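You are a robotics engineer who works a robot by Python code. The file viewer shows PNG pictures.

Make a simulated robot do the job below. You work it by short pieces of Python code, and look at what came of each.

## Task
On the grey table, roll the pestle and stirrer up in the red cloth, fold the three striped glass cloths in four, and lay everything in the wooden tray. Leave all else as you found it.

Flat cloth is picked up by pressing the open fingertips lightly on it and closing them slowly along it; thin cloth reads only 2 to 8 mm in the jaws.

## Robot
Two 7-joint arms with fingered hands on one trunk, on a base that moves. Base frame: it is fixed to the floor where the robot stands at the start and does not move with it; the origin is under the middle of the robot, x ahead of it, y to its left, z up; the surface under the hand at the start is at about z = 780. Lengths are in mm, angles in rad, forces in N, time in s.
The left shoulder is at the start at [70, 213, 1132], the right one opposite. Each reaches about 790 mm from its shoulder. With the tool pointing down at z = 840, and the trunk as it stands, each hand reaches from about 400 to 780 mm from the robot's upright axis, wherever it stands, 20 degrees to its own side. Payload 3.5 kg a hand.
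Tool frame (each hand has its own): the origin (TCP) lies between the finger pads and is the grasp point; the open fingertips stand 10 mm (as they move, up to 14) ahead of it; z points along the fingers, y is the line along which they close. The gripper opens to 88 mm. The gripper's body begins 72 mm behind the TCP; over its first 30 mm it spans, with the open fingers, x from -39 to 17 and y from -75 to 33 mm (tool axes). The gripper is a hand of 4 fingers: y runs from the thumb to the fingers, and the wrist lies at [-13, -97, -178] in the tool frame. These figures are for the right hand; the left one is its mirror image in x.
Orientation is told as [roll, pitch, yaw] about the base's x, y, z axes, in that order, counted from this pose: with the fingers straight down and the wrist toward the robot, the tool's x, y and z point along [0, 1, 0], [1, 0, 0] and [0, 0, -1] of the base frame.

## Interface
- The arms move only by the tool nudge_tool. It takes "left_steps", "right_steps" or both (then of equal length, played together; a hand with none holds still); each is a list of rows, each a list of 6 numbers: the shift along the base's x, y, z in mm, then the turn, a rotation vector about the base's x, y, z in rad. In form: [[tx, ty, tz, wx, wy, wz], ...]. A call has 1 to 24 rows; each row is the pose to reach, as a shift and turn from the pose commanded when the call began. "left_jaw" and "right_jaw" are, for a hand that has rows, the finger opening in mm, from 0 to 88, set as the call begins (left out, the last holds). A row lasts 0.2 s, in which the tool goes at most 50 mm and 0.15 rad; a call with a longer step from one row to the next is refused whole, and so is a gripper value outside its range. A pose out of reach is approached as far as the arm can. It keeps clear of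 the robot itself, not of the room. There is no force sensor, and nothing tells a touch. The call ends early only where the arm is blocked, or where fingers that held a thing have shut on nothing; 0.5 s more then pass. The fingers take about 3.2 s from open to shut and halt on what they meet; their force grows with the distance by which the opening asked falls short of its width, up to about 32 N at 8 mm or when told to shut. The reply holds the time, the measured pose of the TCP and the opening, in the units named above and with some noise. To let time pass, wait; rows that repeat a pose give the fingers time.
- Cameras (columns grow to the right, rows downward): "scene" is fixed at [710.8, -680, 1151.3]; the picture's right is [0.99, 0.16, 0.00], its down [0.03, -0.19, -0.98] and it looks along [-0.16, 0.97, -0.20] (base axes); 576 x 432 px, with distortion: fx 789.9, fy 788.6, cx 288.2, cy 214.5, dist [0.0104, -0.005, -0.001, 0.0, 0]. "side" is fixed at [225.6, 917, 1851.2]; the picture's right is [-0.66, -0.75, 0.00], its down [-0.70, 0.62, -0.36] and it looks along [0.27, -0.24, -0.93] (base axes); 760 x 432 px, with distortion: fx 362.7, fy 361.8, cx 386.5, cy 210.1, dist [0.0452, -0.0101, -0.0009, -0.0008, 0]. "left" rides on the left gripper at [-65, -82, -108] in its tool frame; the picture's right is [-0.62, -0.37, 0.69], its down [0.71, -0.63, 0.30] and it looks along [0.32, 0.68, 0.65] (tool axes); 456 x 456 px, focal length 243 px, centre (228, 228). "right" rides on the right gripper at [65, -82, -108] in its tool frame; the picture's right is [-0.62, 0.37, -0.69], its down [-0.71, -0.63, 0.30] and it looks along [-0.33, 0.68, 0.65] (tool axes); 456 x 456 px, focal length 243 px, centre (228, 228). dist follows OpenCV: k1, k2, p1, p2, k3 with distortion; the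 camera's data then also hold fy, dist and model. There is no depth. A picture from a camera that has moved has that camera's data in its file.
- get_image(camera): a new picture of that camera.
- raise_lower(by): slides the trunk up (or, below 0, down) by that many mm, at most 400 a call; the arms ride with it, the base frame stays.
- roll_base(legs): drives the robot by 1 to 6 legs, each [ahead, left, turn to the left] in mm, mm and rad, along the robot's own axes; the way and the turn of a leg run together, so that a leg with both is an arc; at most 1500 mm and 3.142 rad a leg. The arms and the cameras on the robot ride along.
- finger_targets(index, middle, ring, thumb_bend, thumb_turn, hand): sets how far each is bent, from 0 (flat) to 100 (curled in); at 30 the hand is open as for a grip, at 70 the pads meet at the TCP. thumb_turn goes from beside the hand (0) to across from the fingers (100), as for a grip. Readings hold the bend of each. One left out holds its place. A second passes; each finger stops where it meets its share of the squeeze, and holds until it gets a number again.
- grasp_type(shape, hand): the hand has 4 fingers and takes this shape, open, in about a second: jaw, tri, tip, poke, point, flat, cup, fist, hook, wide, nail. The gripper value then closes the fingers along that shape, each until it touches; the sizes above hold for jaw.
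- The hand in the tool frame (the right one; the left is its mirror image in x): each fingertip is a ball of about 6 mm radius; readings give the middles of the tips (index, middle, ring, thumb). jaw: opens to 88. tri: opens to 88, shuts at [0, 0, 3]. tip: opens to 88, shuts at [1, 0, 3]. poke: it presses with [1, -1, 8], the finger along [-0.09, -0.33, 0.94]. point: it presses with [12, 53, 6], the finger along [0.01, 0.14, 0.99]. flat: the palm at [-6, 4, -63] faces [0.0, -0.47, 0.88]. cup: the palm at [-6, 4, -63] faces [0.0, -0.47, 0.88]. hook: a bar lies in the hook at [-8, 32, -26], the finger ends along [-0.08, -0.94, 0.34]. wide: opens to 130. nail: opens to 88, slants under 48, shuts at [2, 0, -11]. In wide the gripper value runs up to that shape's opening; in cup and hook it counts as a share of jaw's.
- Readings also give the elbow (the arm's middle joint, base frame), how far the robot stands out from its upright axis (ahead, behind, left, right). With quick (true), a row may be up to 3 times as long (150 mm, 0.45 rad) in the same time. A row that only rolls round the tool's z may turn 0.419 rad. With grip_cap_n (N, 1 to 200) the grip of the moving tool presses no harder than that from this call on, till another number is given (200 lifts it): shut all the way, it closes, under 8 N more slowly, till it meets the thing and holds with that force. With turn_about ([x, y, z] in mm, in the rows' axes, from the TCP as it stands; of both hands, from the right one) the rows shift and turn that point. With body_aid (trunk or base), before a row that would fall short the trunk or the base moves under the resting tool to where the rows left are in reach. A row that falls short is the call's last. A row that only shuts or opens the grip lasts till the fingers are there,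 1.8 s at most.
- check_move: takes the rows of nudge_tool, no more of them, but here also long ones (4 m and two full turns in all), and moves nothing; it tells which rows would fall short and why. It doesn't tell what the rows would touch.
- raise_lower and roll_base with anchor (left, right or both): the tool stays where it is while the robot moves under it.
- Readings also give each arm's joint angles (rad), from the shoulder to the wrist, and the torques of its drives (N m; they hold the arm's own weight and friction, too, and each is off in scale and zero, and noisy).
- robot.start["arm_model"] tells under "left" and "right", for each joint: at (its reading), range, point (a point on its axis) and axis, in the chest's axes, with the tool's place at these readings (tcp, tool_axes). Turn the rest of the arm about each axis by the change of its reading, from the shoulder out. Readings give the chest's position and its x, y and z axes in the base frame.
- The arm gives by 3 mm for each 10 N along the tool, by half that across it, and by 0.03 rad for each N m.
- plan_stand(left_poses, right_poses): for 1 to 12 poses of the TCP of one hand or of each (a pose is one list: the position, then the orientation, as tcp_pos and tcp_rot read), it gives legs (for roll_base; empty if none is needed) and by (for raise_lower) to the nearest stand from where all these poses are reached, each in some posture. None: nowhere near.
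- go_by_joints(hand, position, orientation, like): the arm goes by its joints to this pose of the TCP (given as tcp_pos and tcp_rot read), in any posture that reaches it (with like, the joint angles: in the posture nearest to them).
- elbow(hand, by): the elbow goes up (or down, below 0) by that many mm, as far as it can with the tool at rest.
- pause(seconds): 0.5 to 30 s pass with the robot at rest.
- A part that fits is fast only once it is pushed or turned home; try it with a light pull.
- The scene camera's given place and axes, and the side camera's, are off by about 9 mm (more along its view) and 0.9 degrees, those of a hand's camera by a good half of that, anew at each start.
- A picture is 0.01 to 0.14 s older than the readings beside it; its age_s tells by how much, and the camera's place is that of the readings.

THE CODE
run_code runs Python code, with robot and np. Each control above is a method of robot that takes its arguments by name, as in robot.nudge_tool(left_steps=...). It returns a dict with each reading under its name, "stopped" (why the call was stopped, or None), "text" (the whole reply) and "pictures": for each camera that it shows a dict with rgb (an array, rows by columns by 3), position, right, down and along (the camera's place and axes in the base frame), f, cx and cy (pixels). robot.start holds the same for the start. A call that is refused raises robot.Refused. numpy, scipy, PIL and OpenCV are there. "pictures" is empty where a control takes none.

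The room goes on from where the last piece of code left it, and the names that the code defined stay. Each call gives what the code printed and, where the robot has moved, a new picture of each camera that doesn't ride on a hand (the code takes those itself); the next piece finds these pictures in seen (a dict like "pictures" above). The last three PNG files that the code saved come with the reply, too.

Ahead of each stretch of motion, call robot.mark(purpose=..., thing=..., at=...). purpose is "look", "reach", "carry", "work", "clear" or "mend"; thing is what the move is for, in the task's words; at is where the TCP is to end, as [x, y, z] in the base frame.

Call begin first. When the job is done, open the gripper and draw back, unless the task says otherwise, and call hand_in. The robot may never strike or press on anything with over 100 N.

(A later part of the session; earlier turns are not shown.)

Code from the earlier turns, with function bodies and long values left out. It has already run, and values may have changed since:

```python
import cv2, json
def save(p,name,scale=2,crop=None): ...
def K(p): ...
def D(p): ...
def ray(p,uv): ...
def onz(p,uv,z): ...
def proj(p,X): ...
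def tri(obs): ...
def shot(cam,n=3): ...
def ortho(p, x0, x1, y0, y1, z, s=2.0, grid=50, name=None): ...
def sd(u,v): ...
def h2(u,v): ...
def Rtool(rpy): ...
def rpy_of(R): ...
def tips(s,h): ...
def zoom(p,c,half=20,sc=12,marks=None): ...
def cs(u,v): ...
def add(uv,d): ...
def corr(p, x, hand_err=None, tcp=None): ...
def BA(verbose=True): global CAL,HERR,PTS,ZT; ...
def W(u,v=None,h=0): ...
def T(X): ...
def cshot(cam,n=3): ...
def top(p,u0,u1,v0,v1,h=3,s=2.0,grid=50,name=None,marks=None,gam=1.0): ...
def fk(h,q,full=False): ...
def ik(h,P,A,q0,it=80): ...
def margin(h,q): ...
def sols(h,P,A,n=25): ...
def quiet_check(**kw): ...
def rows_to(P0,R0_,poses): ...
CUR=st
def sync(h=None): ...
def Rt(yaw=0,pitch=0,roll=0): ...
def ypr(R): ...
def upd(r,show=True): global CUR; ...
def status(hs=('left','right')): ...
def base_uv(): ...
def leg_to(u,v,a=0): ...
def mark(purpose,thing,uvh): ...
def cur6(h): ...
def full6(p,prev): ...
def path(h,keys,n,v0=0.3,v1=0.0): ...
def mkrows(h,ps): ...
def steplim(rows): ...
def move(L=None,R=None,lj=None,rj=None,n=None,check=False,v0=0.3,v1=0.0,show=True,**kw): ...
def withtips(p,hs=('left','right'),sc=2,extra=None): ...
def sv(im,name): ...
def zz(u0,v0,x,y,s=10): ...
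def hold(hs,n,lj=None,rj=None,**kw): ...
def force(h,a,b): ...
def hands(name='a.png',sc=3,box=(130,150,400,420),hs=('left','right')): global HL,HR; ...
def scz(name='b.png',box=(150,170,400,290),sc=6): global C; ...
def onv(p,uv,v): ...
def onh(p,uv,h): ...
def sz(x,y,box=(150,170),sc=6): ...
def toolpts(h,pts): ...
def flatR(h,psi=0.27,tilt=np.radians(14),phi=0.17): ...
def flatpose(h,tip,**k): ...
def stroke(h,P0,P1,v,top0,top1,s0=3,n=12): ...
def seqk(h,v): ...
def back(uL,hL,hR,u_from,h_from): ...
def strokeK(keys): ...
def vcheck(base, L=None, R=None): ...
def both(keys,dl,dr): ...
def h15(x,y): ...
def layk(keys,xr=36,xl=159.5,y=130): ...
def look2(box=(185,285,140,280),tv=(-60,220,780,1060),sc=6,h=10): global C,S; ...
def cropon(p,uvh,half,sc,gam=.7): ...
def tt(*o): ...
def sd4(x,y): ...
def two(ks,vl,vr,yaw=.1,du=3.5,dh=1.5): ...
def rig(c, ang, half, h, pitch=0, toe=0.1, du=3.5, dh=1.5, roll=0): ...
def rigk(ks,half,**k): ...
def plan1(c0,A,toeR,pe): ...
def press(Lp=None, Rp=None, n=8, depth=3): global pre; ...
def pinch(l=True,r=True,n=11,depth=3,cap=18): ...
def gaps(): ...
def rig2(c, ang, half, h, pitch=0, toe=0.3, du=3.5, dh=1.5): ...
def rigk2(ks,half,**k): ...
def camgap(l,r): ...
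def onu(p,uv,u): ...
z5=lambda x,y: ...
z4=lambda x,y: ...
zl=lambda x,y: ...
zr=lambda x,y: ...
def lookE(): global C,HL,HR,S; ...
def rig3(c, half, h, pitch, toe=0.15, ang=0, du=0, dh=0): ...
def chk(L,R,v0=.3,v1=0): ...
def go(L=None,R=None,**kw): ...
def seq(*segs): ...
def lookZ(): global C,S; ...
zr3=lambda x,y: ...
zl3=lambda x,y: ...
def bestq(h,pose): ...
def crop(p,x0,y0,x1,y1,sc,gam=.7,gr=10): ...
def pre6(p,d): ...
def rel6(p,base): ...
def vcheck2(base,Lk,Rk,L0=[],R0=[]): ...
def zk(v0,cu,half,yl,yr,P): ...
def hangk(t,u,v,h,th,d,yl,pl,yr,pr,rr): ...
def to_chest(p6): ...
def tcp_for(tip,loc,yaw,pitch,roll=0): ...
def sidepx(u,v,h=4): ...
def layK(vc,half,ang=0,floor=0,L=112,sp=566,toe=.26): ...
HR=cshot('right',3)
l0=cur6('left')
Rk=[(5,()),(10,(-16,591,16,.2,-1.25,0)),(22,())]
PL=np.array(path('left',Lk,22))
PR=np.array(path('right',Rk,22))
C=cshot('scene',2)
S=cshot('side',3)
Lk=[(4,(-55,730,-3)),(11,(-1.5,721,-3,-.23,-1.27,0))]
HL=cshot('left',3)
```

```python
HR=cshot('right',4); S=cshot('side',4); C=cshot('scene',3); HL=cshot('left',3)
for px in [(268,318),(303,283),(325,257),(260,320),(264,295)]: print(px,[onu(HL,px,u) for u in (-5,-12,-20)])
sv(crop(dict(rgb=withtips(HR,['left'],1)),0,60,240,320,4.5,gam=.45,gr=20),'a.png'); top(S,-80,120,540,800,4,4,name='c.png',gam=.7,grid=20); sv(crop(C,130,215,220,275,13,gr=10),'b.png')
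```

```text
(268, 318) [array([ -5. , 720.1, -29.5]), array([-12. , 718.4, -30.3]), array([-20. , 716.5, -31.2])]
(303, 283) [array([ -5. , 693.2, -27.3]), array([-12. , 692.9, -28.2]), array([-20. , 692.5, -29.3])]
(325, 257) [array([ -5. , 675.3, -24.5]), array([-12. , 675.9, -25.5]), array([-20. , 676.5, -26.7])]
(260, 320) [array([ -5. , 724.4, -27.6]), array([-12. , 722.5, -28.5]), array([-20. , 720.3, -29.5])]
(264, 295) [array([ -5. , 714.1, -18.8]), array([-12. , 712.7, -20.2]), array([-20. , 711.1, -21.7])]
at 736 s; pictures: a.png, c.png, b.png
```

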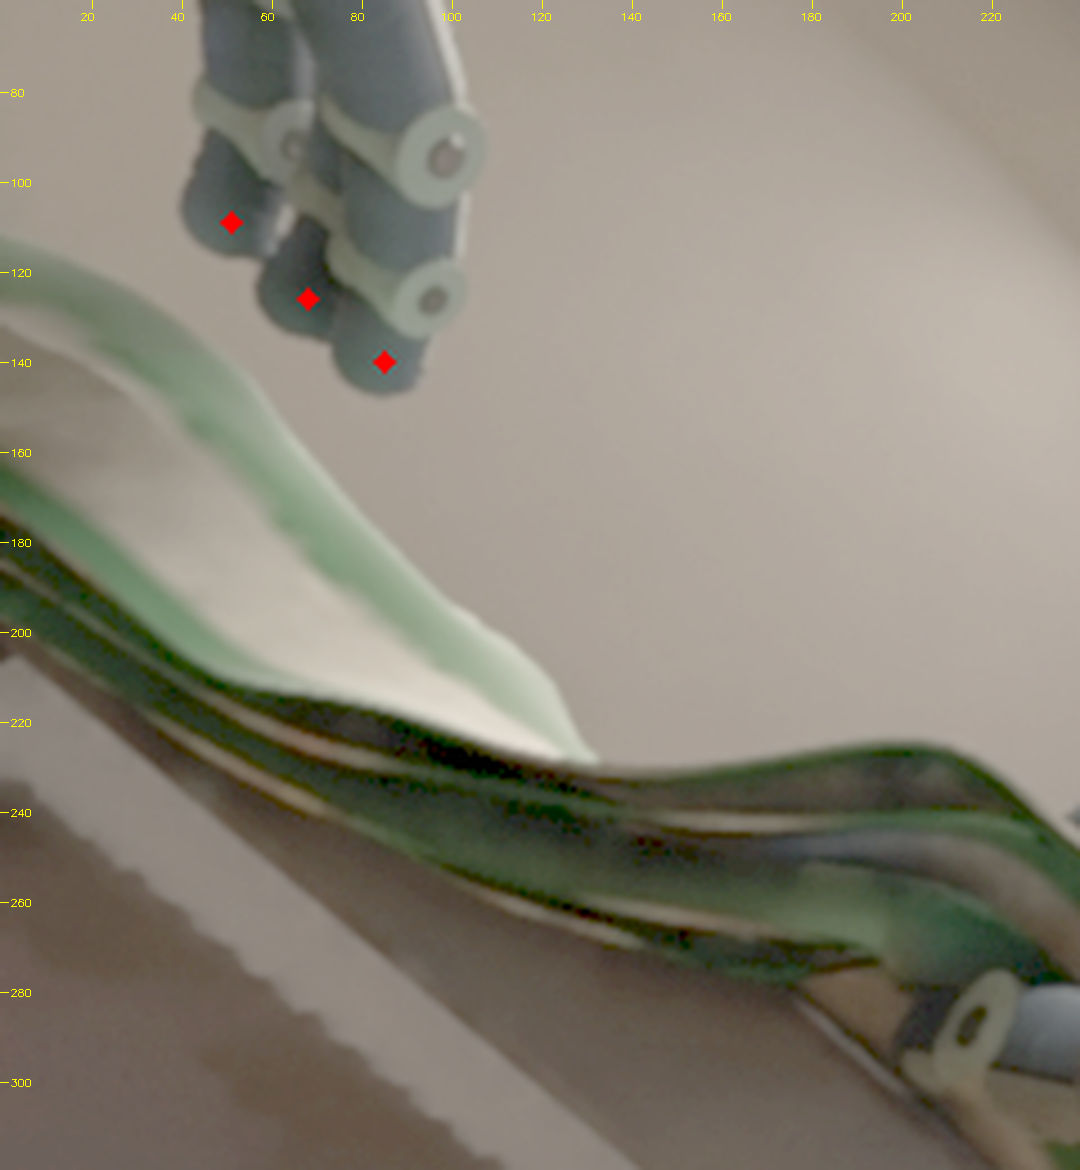

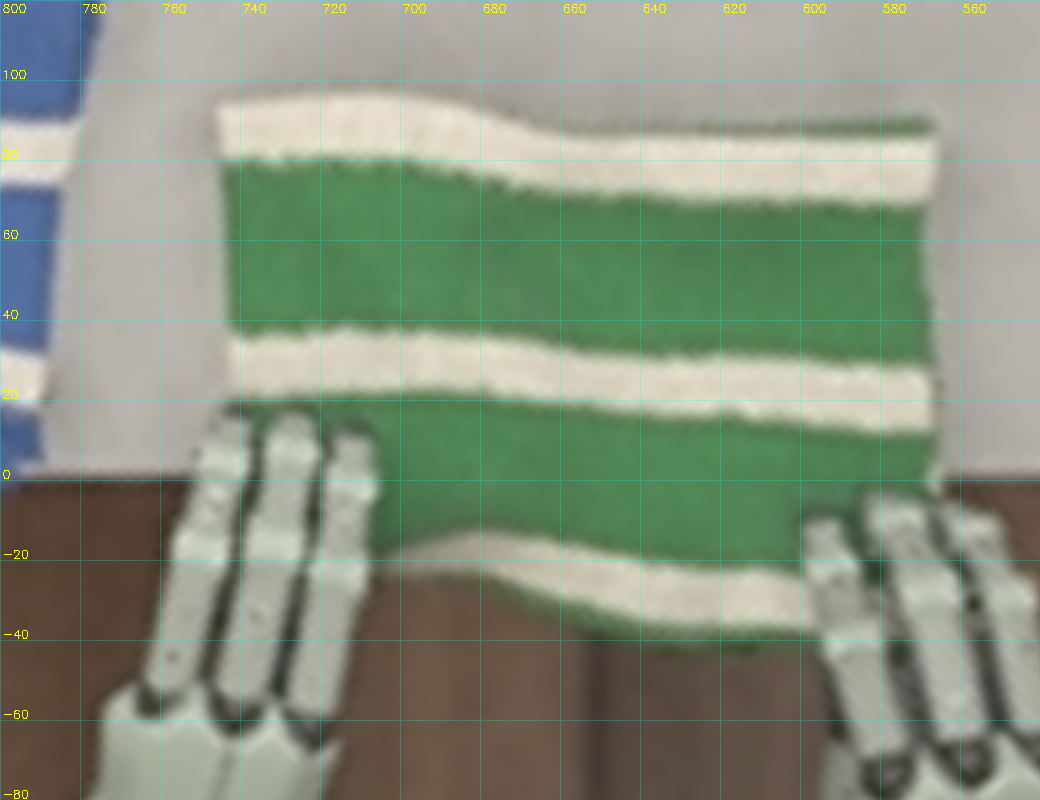

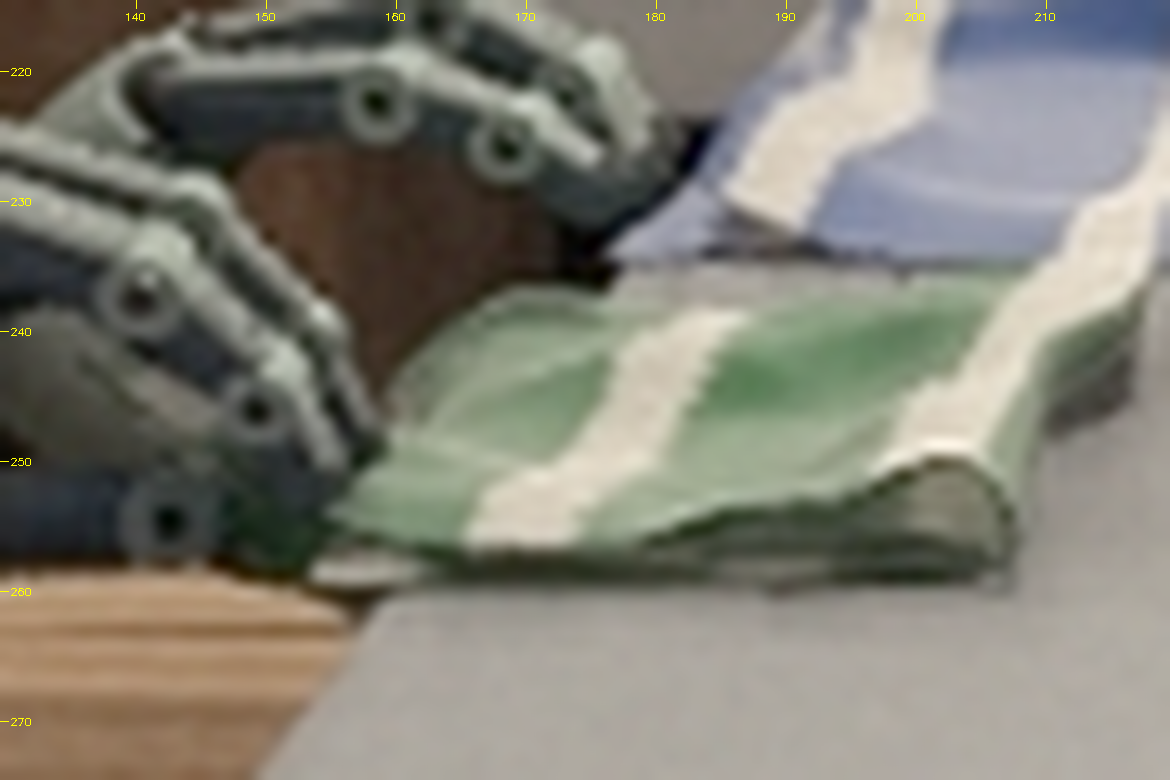

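```python
go([(2,(0,721,-6)),(4,(3,721,-6))],None,show=False); print(T(tips(CUR,'left'))[3].round(1))
HL=cshot('left',2); A0=crop(dict(rgb=withtips(HL,['left'],1)),156,180,356,380,4.4,gam=.45,gr=20)
go([(3,(0.5,721,-1)),(7,(-5,721,6)),(11,(-11,721,12)),(13,())],None,lj=0,grip_cap_n=15,v0=1); gaps(); print(T(tips(CUR,'left'))[3].round(1))
HL=cshot('left',3); HR=cshot('right',2); sv(np.hstack([A0,crop(HL,156,180,356,380,4.4,gam=.45,gr=20)]),'a.png'); sv(crop(HR,0,60,260,340,4,gam=.45,gr=20),'b.png')
```

```text
[ -7.1 722.8 -41.6]
t740.2 L uvh [-12.8 721.6  10.4] err [-1.8  0.6 -1.6] ypr [-0.23 -1.27  0.  ] open 0.0 q [ 0.25  0.22  1.97  1.07 -1.12 -0.43 -2.41] tiph [10.9 11.5  9.  -0.5]
left [[-8.0, 1.8, 4.2], [8.5, 2.3, 3.7], [23.7, -1.5, 0.1], [-0.4, -10.5, 2.9]] gap [14.5 15.6]
right [[6.3, 2.3, 4.5], [-9.3, 2.8, 4.7], [-24.1, -0.2, -0.4], [0.3, -11.5, 2.8]] gap [15.1 17.3]
[-13.2 721.3  -0.5]
at 740 s; pictures: scene, side, a.png, b.png
```

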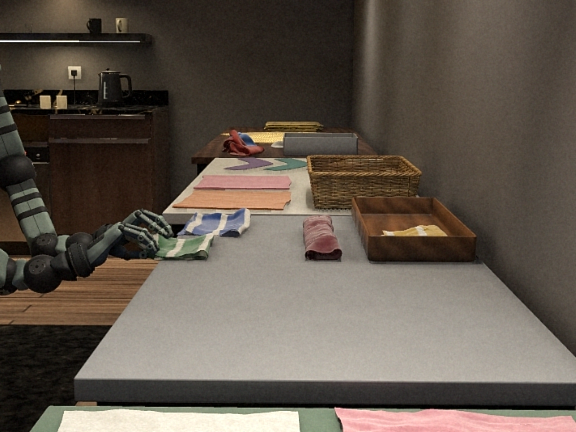

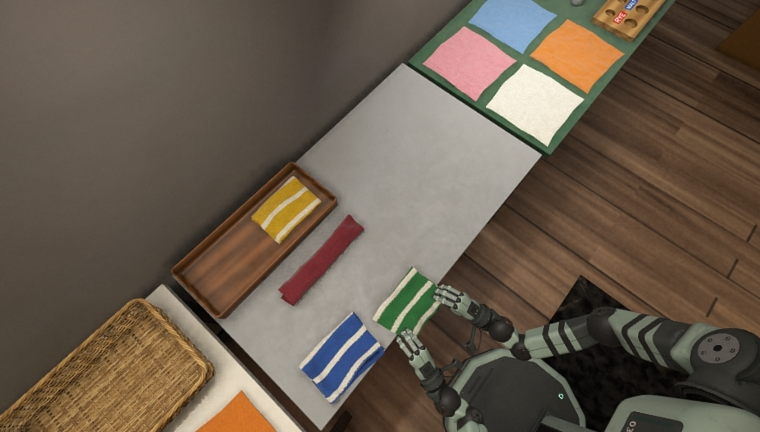

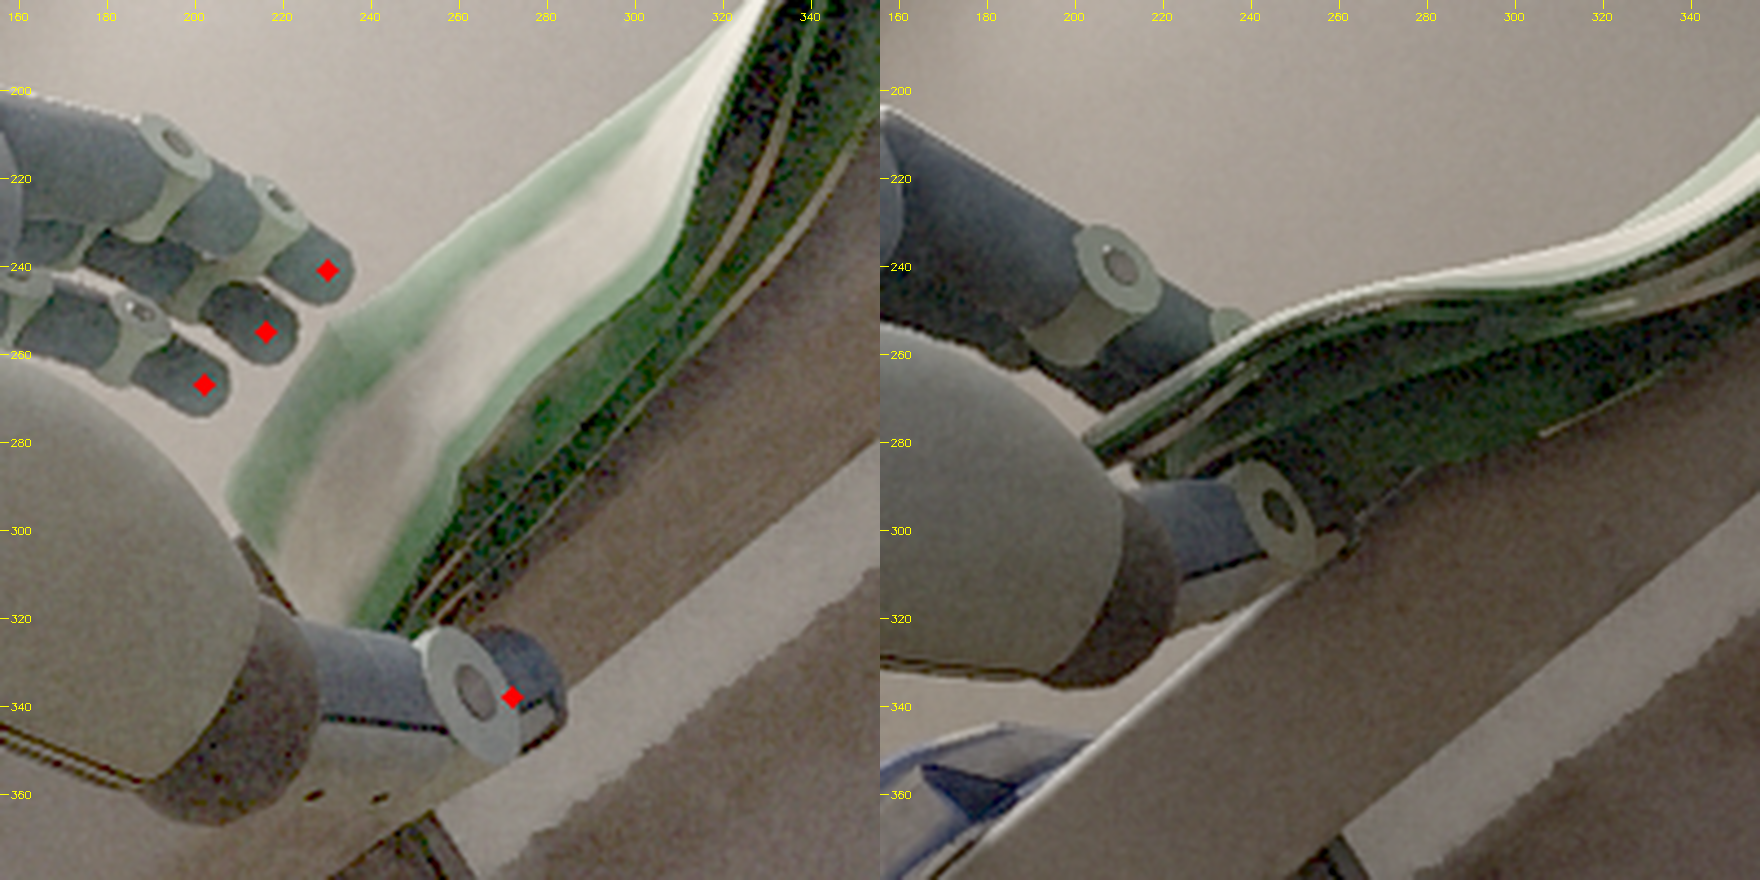

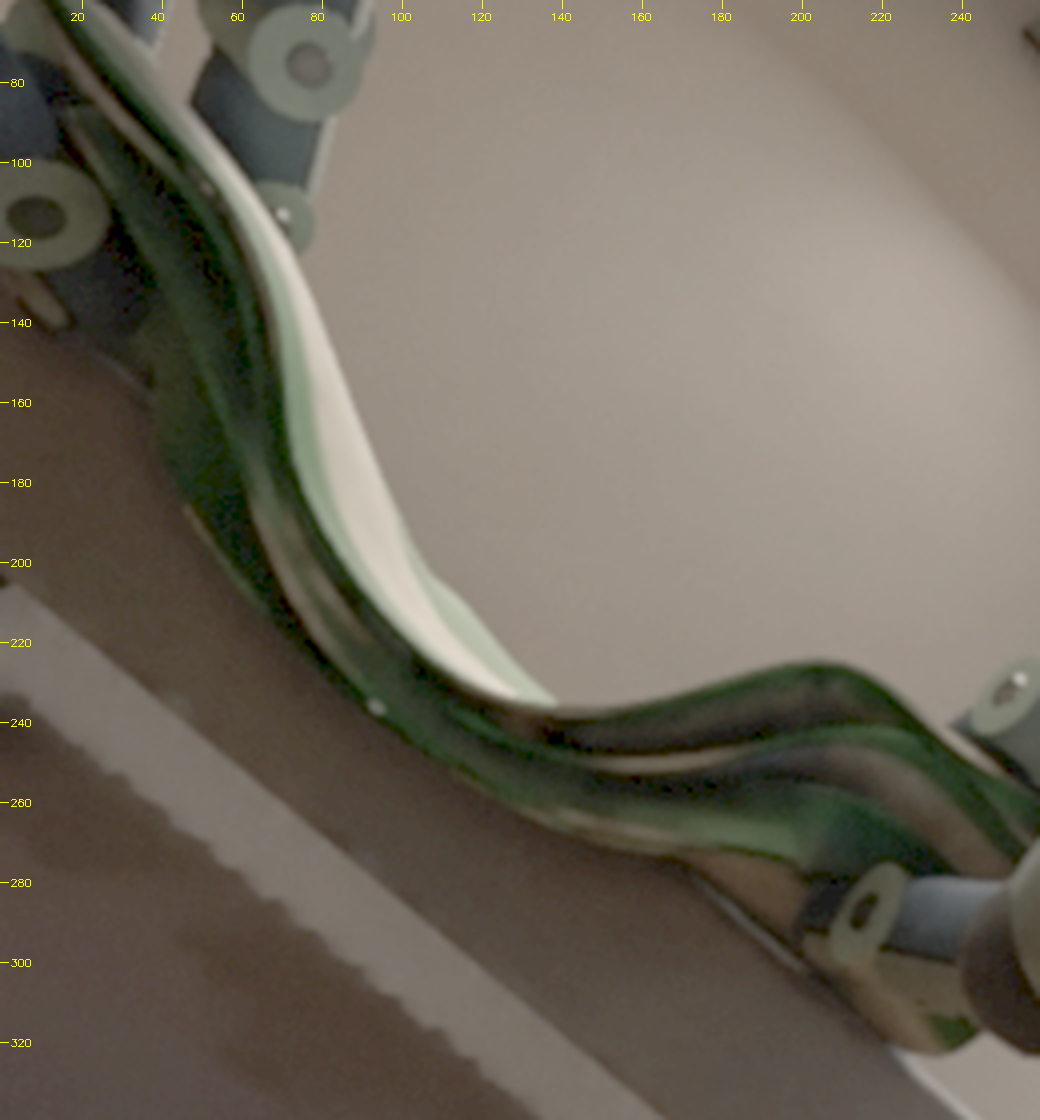

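```python
vc=656
s=rigk([(6,(-8,vc),0,70,-1.1),(13,(15,vc),0,145,-.8),(20,(45,vc),0,190,-.55)],66.5,toe=.24,du=0,dh=1.0)
mark('carry','green striped glass cloth',(470,613,50))
go(*s); gaps(); print(T(CUR['left_elbow']),T(CUR['right_elbow']))
C=cshot('scene',1); hands(sc=1.8,box=(0,0,456,456)); sv(crop(C,120,110,260,250,7,gr=20),'b.png')
```

```text
t745.6 L uvh [ 43.6 723.1 189.5] err [-1.4  0.6 -1.5] ypr [-0.24 -0.55 -0.01] open 0.0 q [ 0.73  0.61  2.26  2.03  0.17  1.07 -2.05] tiph [188.  187.7 188.5 181.7]
t745.6 R uvh [ 43.4 589.8 187.3] err [-1.6  0.3 -1.7] ypr [ 0.24 -0.54  0.01] open 0.0 q [ 0.74  0.61  2.23  2.03  0.16  1.08 -2.04] tiph [184.7 183.8 185.2 177.5]
left [[-6.7, 2.2, 3.2], [6.8, 2.0, 3.3], [23.7, -1.5, 0.1], [-0.4, -10.6, 2.7]] gap [14.3 14.5]
right [[5.7, 0.6, 3.5], [-9.3, 0.8, 4.5], [-23.7, -2.9, 0.5], [0.6, -13.0, 3.6]] gap [14.5 17. ]
[-300.25492824 1016.49497198  219.4       ] [-293.70731563  289.89802128  221.4       ]
at 746 s; pictures: scene, side, a.png, b.png
```

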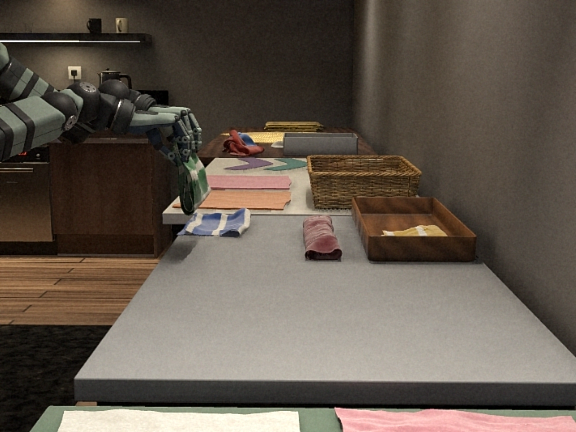

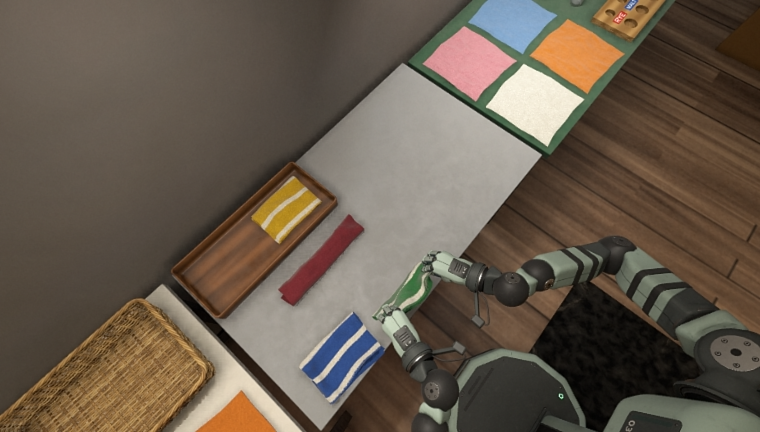

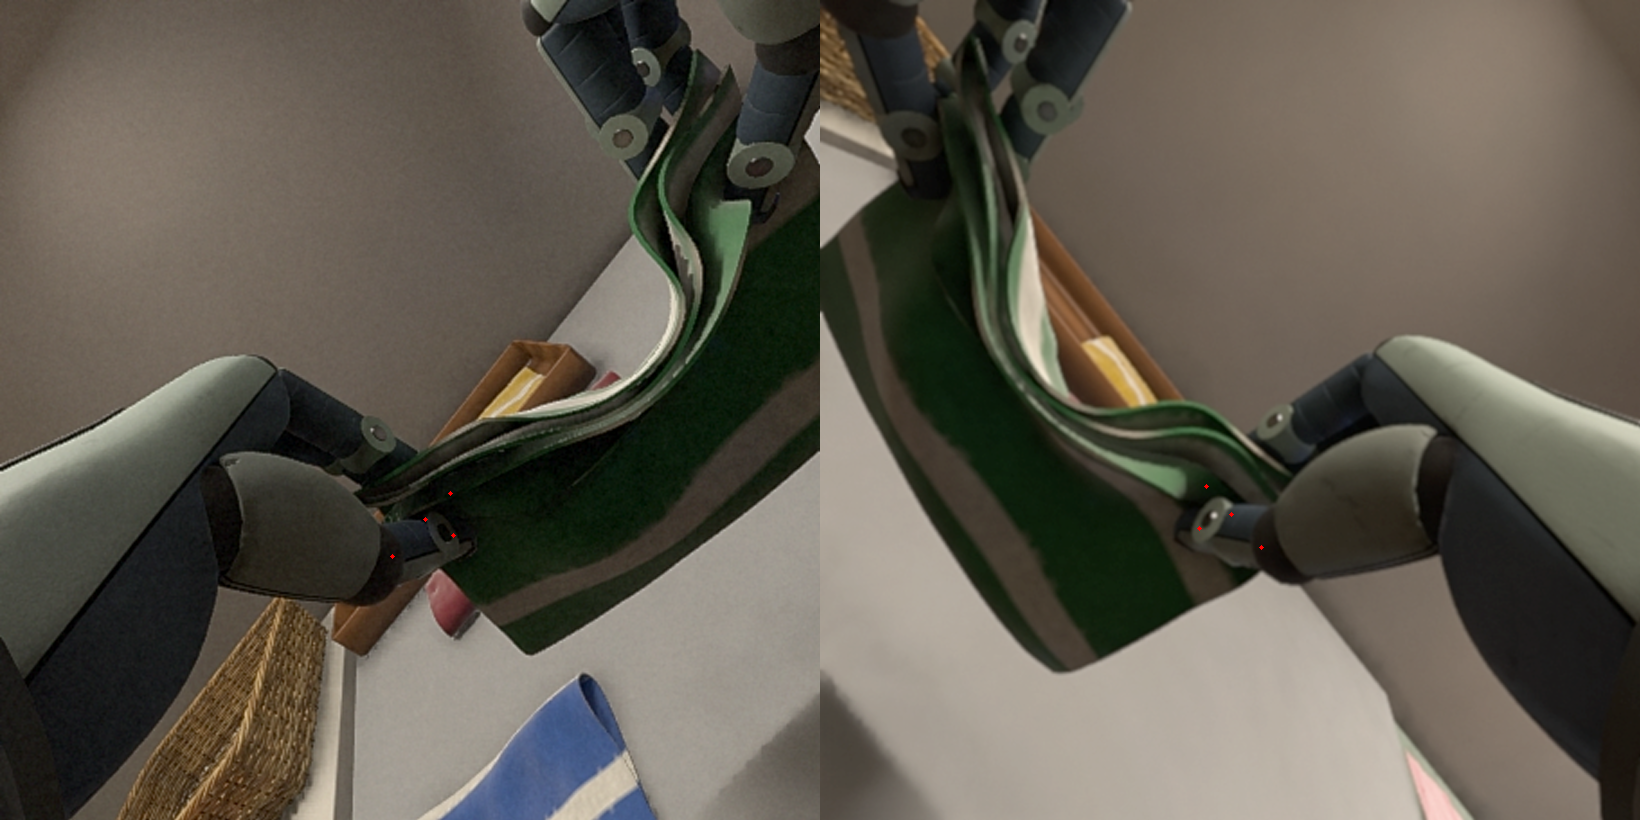

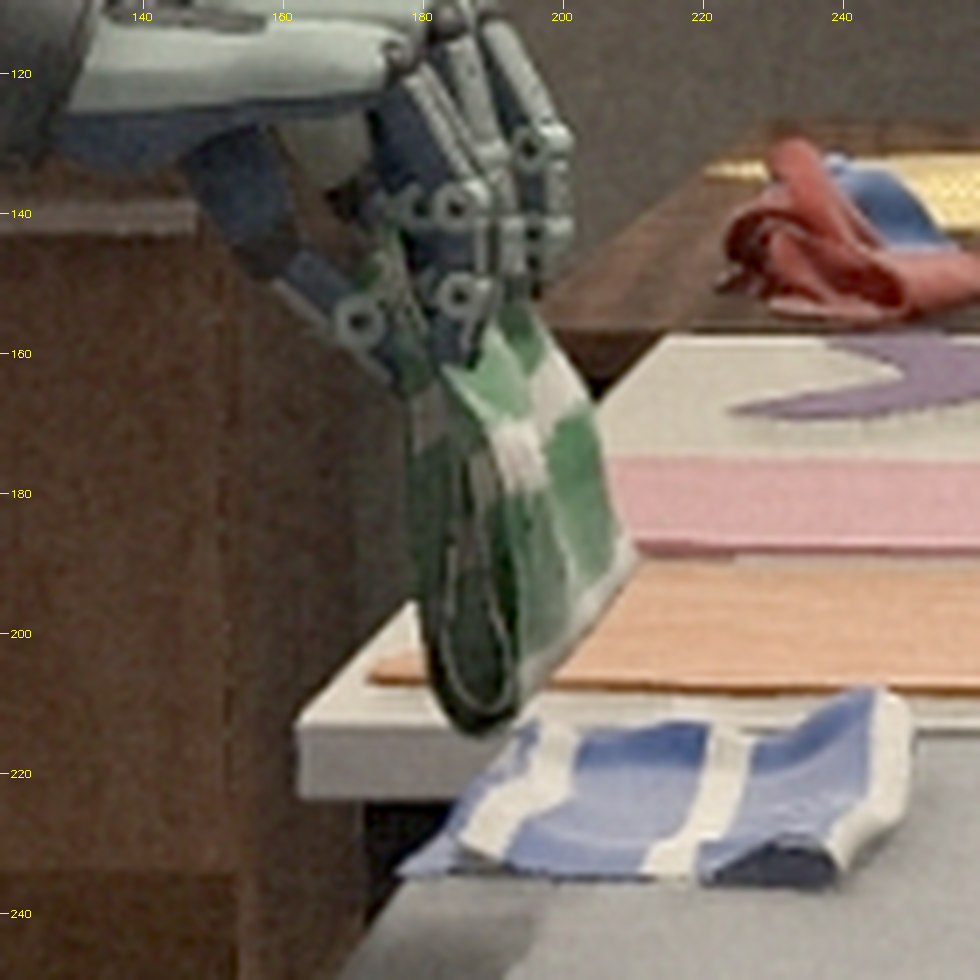

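```python
print(onv(C,(188,214),566),onv(C,(207,193),745))
upd(robot.roll_base(legs=[leg_to(-208,676)]),False); sync(); print(base_uv())
lk=rigk([(8,(526,680),-.02,156,-.55),(12,(529,680),-.02,120,-.55),(18,(499,680),-.02,80,-.55),(24,(472,680),-.02,47,-.55)],66.5,toe=.25,du=0,dh=1.0)
mark('carry','green striped glass cloth',lk[1][-1][1])
go(*lk); gaps(); print(T(CUR['left_elbow']),T(CUR['right_elbow']))
C=cshot('scene',2); S=cshot('side',3); hands(sc=1.8,box=(0,0,456,456)); sv(crop(C,320,160,500,270,7,gr=20),'b.png'); top(S,340,620,530,860,28,3,name='c.png',grid=20,gam=.7)
```

```text
[ 55.8 566.   87. ] [ 70.7 745.   98.2]
(array([-219.2,  670.5]), -0.012, 1199.3)
t755.6 L uvh [473.  746.5  48.8] err [-0.4 -0.   0.8] ypr [-0.26 -0.55 -0.  ] open 0.0 q [ 0.83  0.4   1.98  1.2  -0.09  0.47 -2.12] tiph [47.2 47.  47.9 40.9]
t755.6 R uvh [470.8 613.2  47.6] err [ 0.1 -0.3  1.6] ypr [ 0.23 -0.55  0.  ] open 0.0 q [ 0.83  0.32  1.98  1.17 -0.14  0.52 -2.15] tiph [45.  44.1 45.6 37.7]
left [[-6.7, 2.2, 3.2], [6.8, 2.0, 3.3], [23.7, -1.5, 0.1], [-0.4, -10.6, 2.7]] gap [14.3 14.5]
right [[5.7, 0.6, 3.5], [-9.3, 0.8, 4.5], [-23.7, -2.9, 0.5], [0.6, -13.0, 3.6]] gap [14.5 17. ]
[ 70.4846071  973.83577679 215.4       ] [ 67.86538168 386.77007378 210.5       ]
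at 756 s; pictures: scene, side, a.png, b.png, c.png
```

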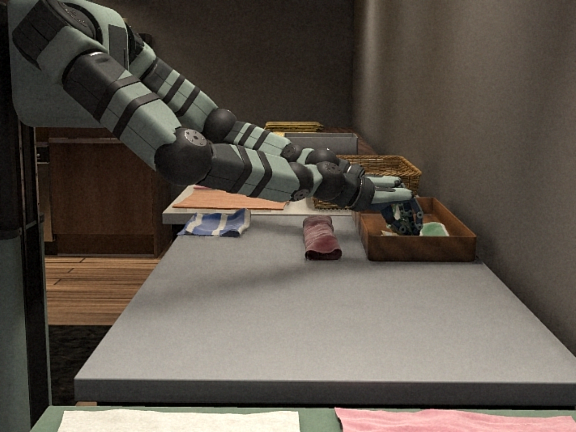

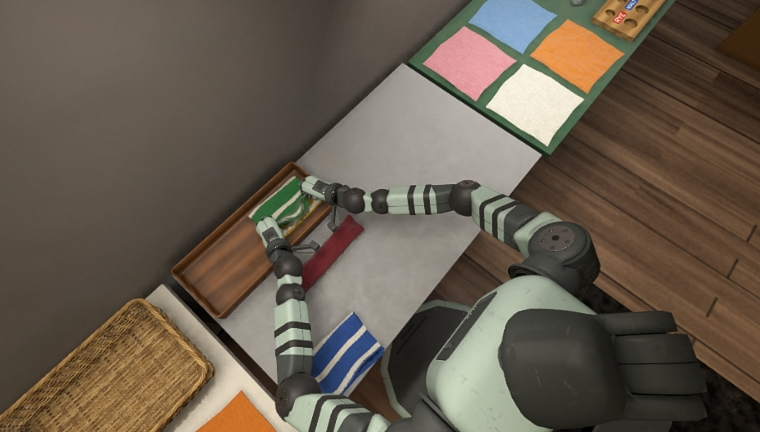

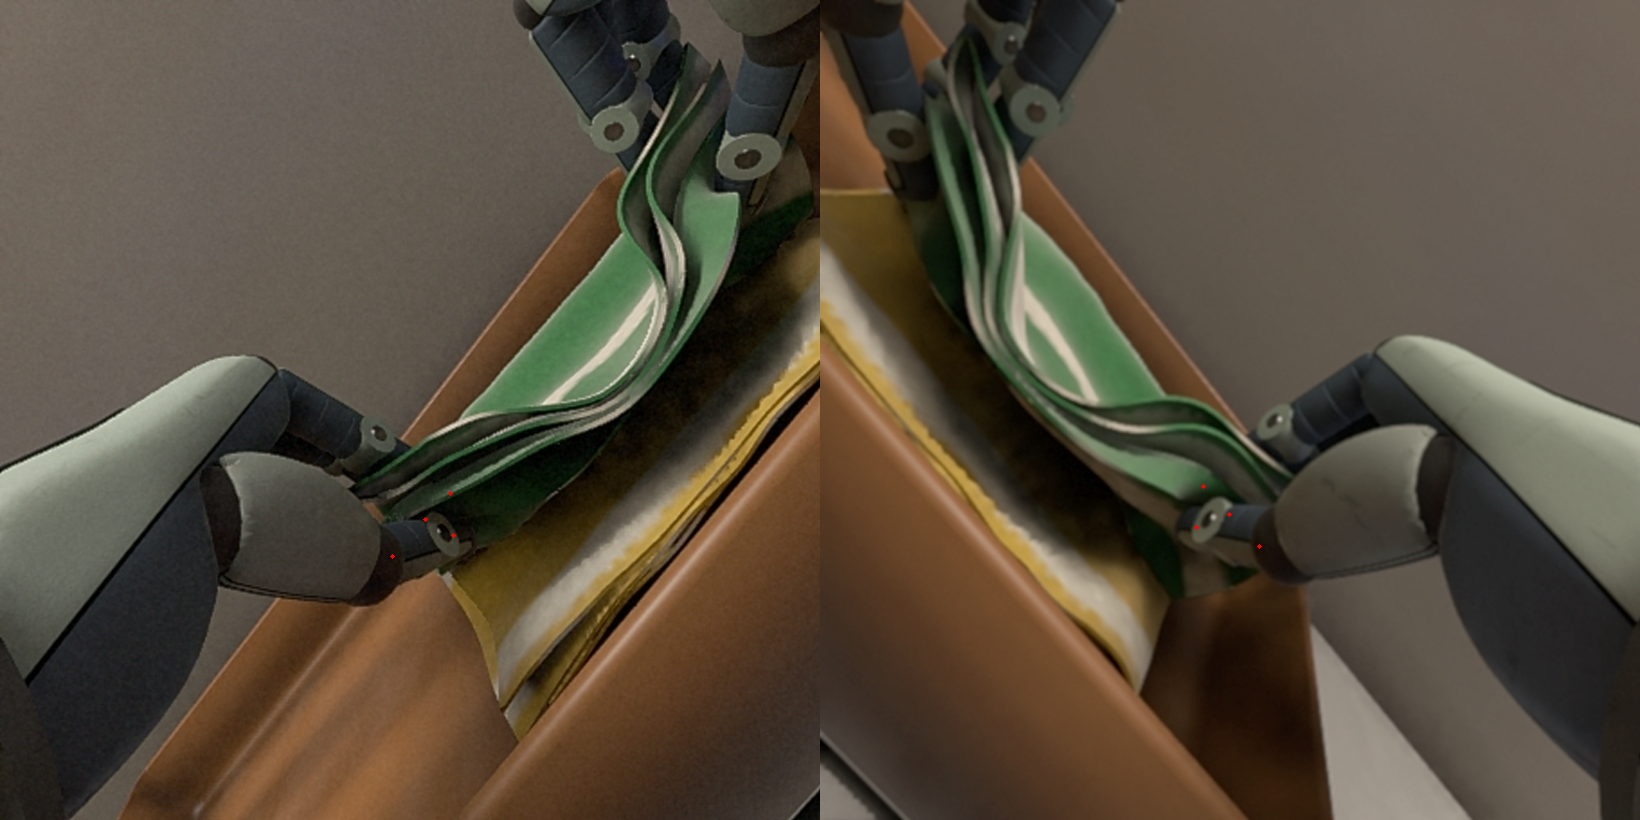

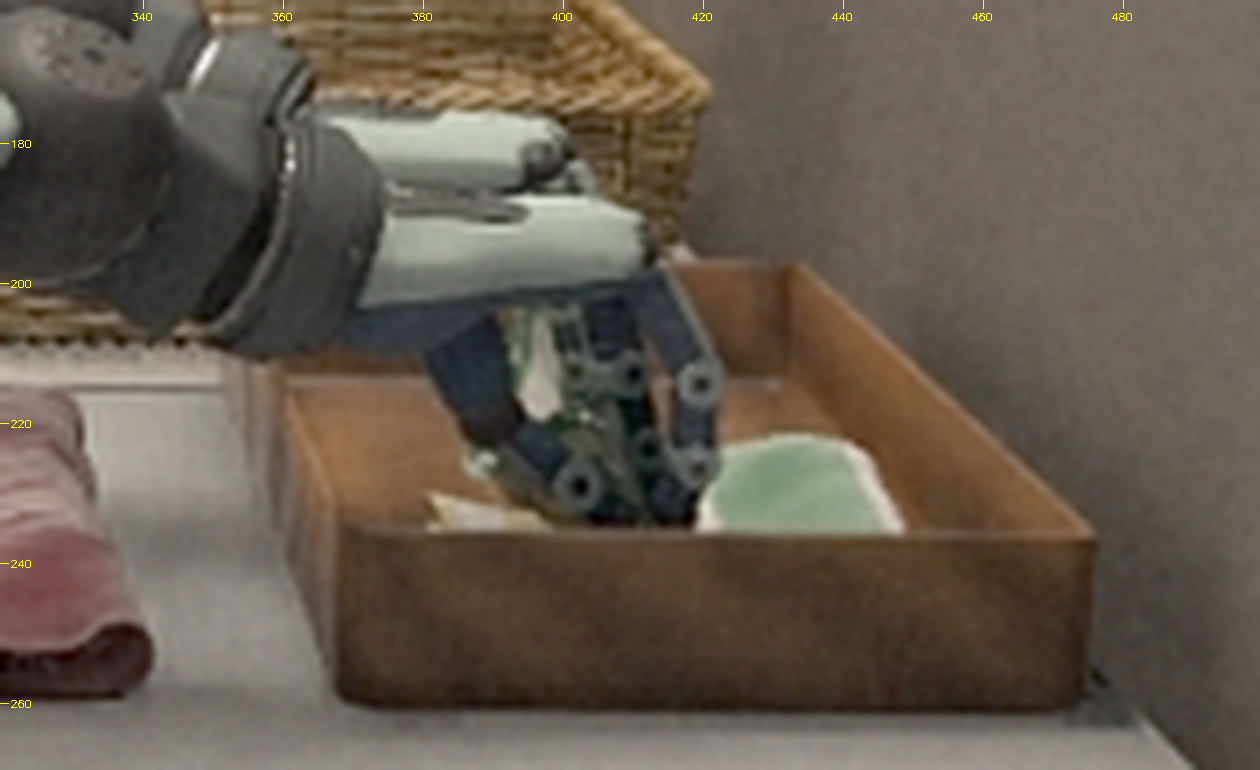

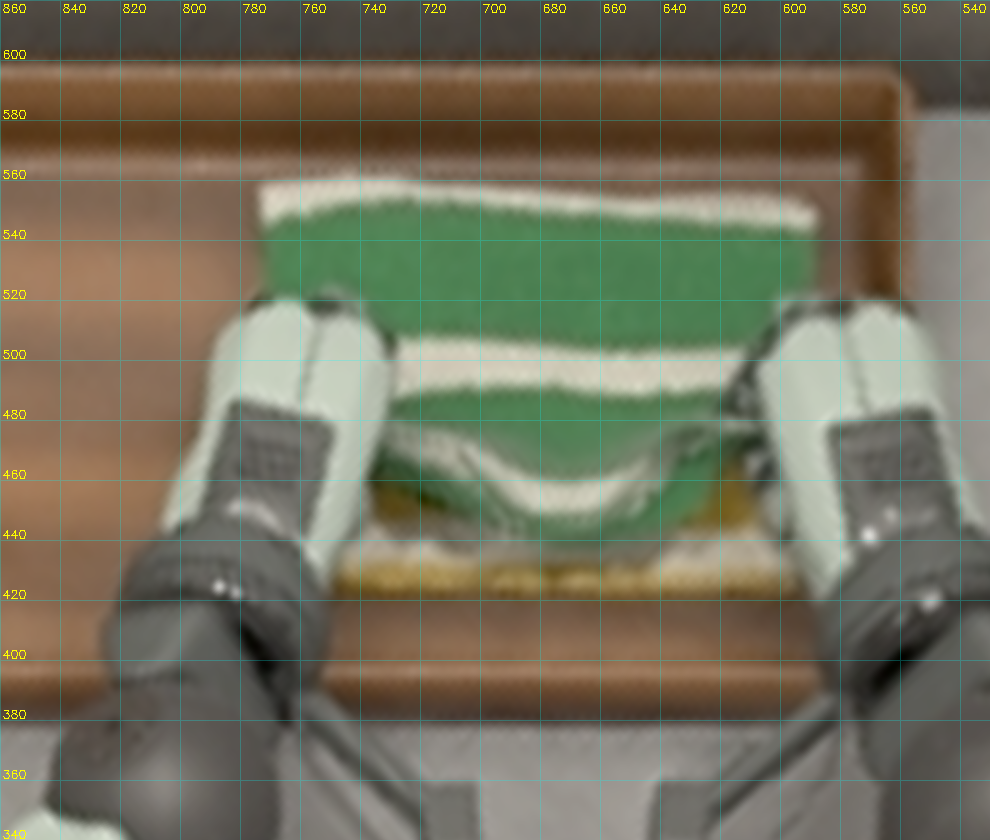

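```python
import linecache
status()
```

```text
t755.6 L uvh [473.  746.5  48.8] err [-0.4 -0.   0.8] ypr [-0.26 -0.55 -0.  ] open 0.0 q [ 0.83  0.4   1.98  1.2  -0.09  0.47 -2.12] tiph [47.2 47.  47.9 40.9]
t755.6 R uvh [470.8 613.2  47.6] err [ 0.1 -0.3  1.6] ypr [ 0.23 -0.55  0.  ] open 0.0 q [ 0.83  0.32  1.98  1.17 -0.14  0.52 -2.15] tiph [45.  44.1 45.6 37.7]
at 756 s; pictures: none, as the robot has not moved
```

```python
mark('clear','green striped glass cloth',(425,680,120))
go(*rigk([(4,(467,680),-.02,47,-.55),(9,(446,680),-.02,52,-.55),(16,(425,680),0,120,-.6)],67.5,toe=.25,du=0,dh=1.0),lj=22,rj=22)
status()
hands('a.png',2,(0,0,456,456))
S=cshot('side',4); top(S,-60,620,540,1060,10,1.6,name='b.png',gam=.8)
C=cshot('scene',3); sv(cv2.resize(C['rgb'],None,fx=2,fy=2,interpolation=cv2.INTER_LANCZOS4),'c.png')
```

```text
t759.9 L uvh [424.6 747.6 123.1] err [-0.4  0.1  2.1] ypr [-0.25 -0.6   0.01] open 21.3 q [ 0.79  0.57  2.03  1.65 -0.11  0.74 -2.14] tiph [129.9 130.1 133.3 110.5]
t759.9 R uvh [424.7 612.2 120.9] err [-0.3 -0.3  1.9] ypr [ 0.25 -0.6  -0.  ] open 22.7 q [ 0.79  0.5   2.02  1.6  -0.14  0.74 -2.19] tiph [127.9 128.3 129.4 108.6]
t759.9 L uvh [424.6 747.6 123.1] err [-0.4  0.1  2.1] ypr [-0.25 -0.6   0.01] open 21.3 q [ 0.79  0.57  2.03  1.65 -0.11  0.74 -2.14] tiph [129.9 130.1 133.3 110.5]
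t759.9 R uvh [424.7 612.2 120.9] err [-0.3 -0.3  1.9] ypr [ 0.25 -0.6  -0.  ] open 22.7 q [ 0.79  0.5   2.02  1.6  -0.14  0.74 -2.19] tiph [127.9 128.3 129.4 108.6]
at 760 s; pictures: scene, side, a.png, b.png, c.png
```

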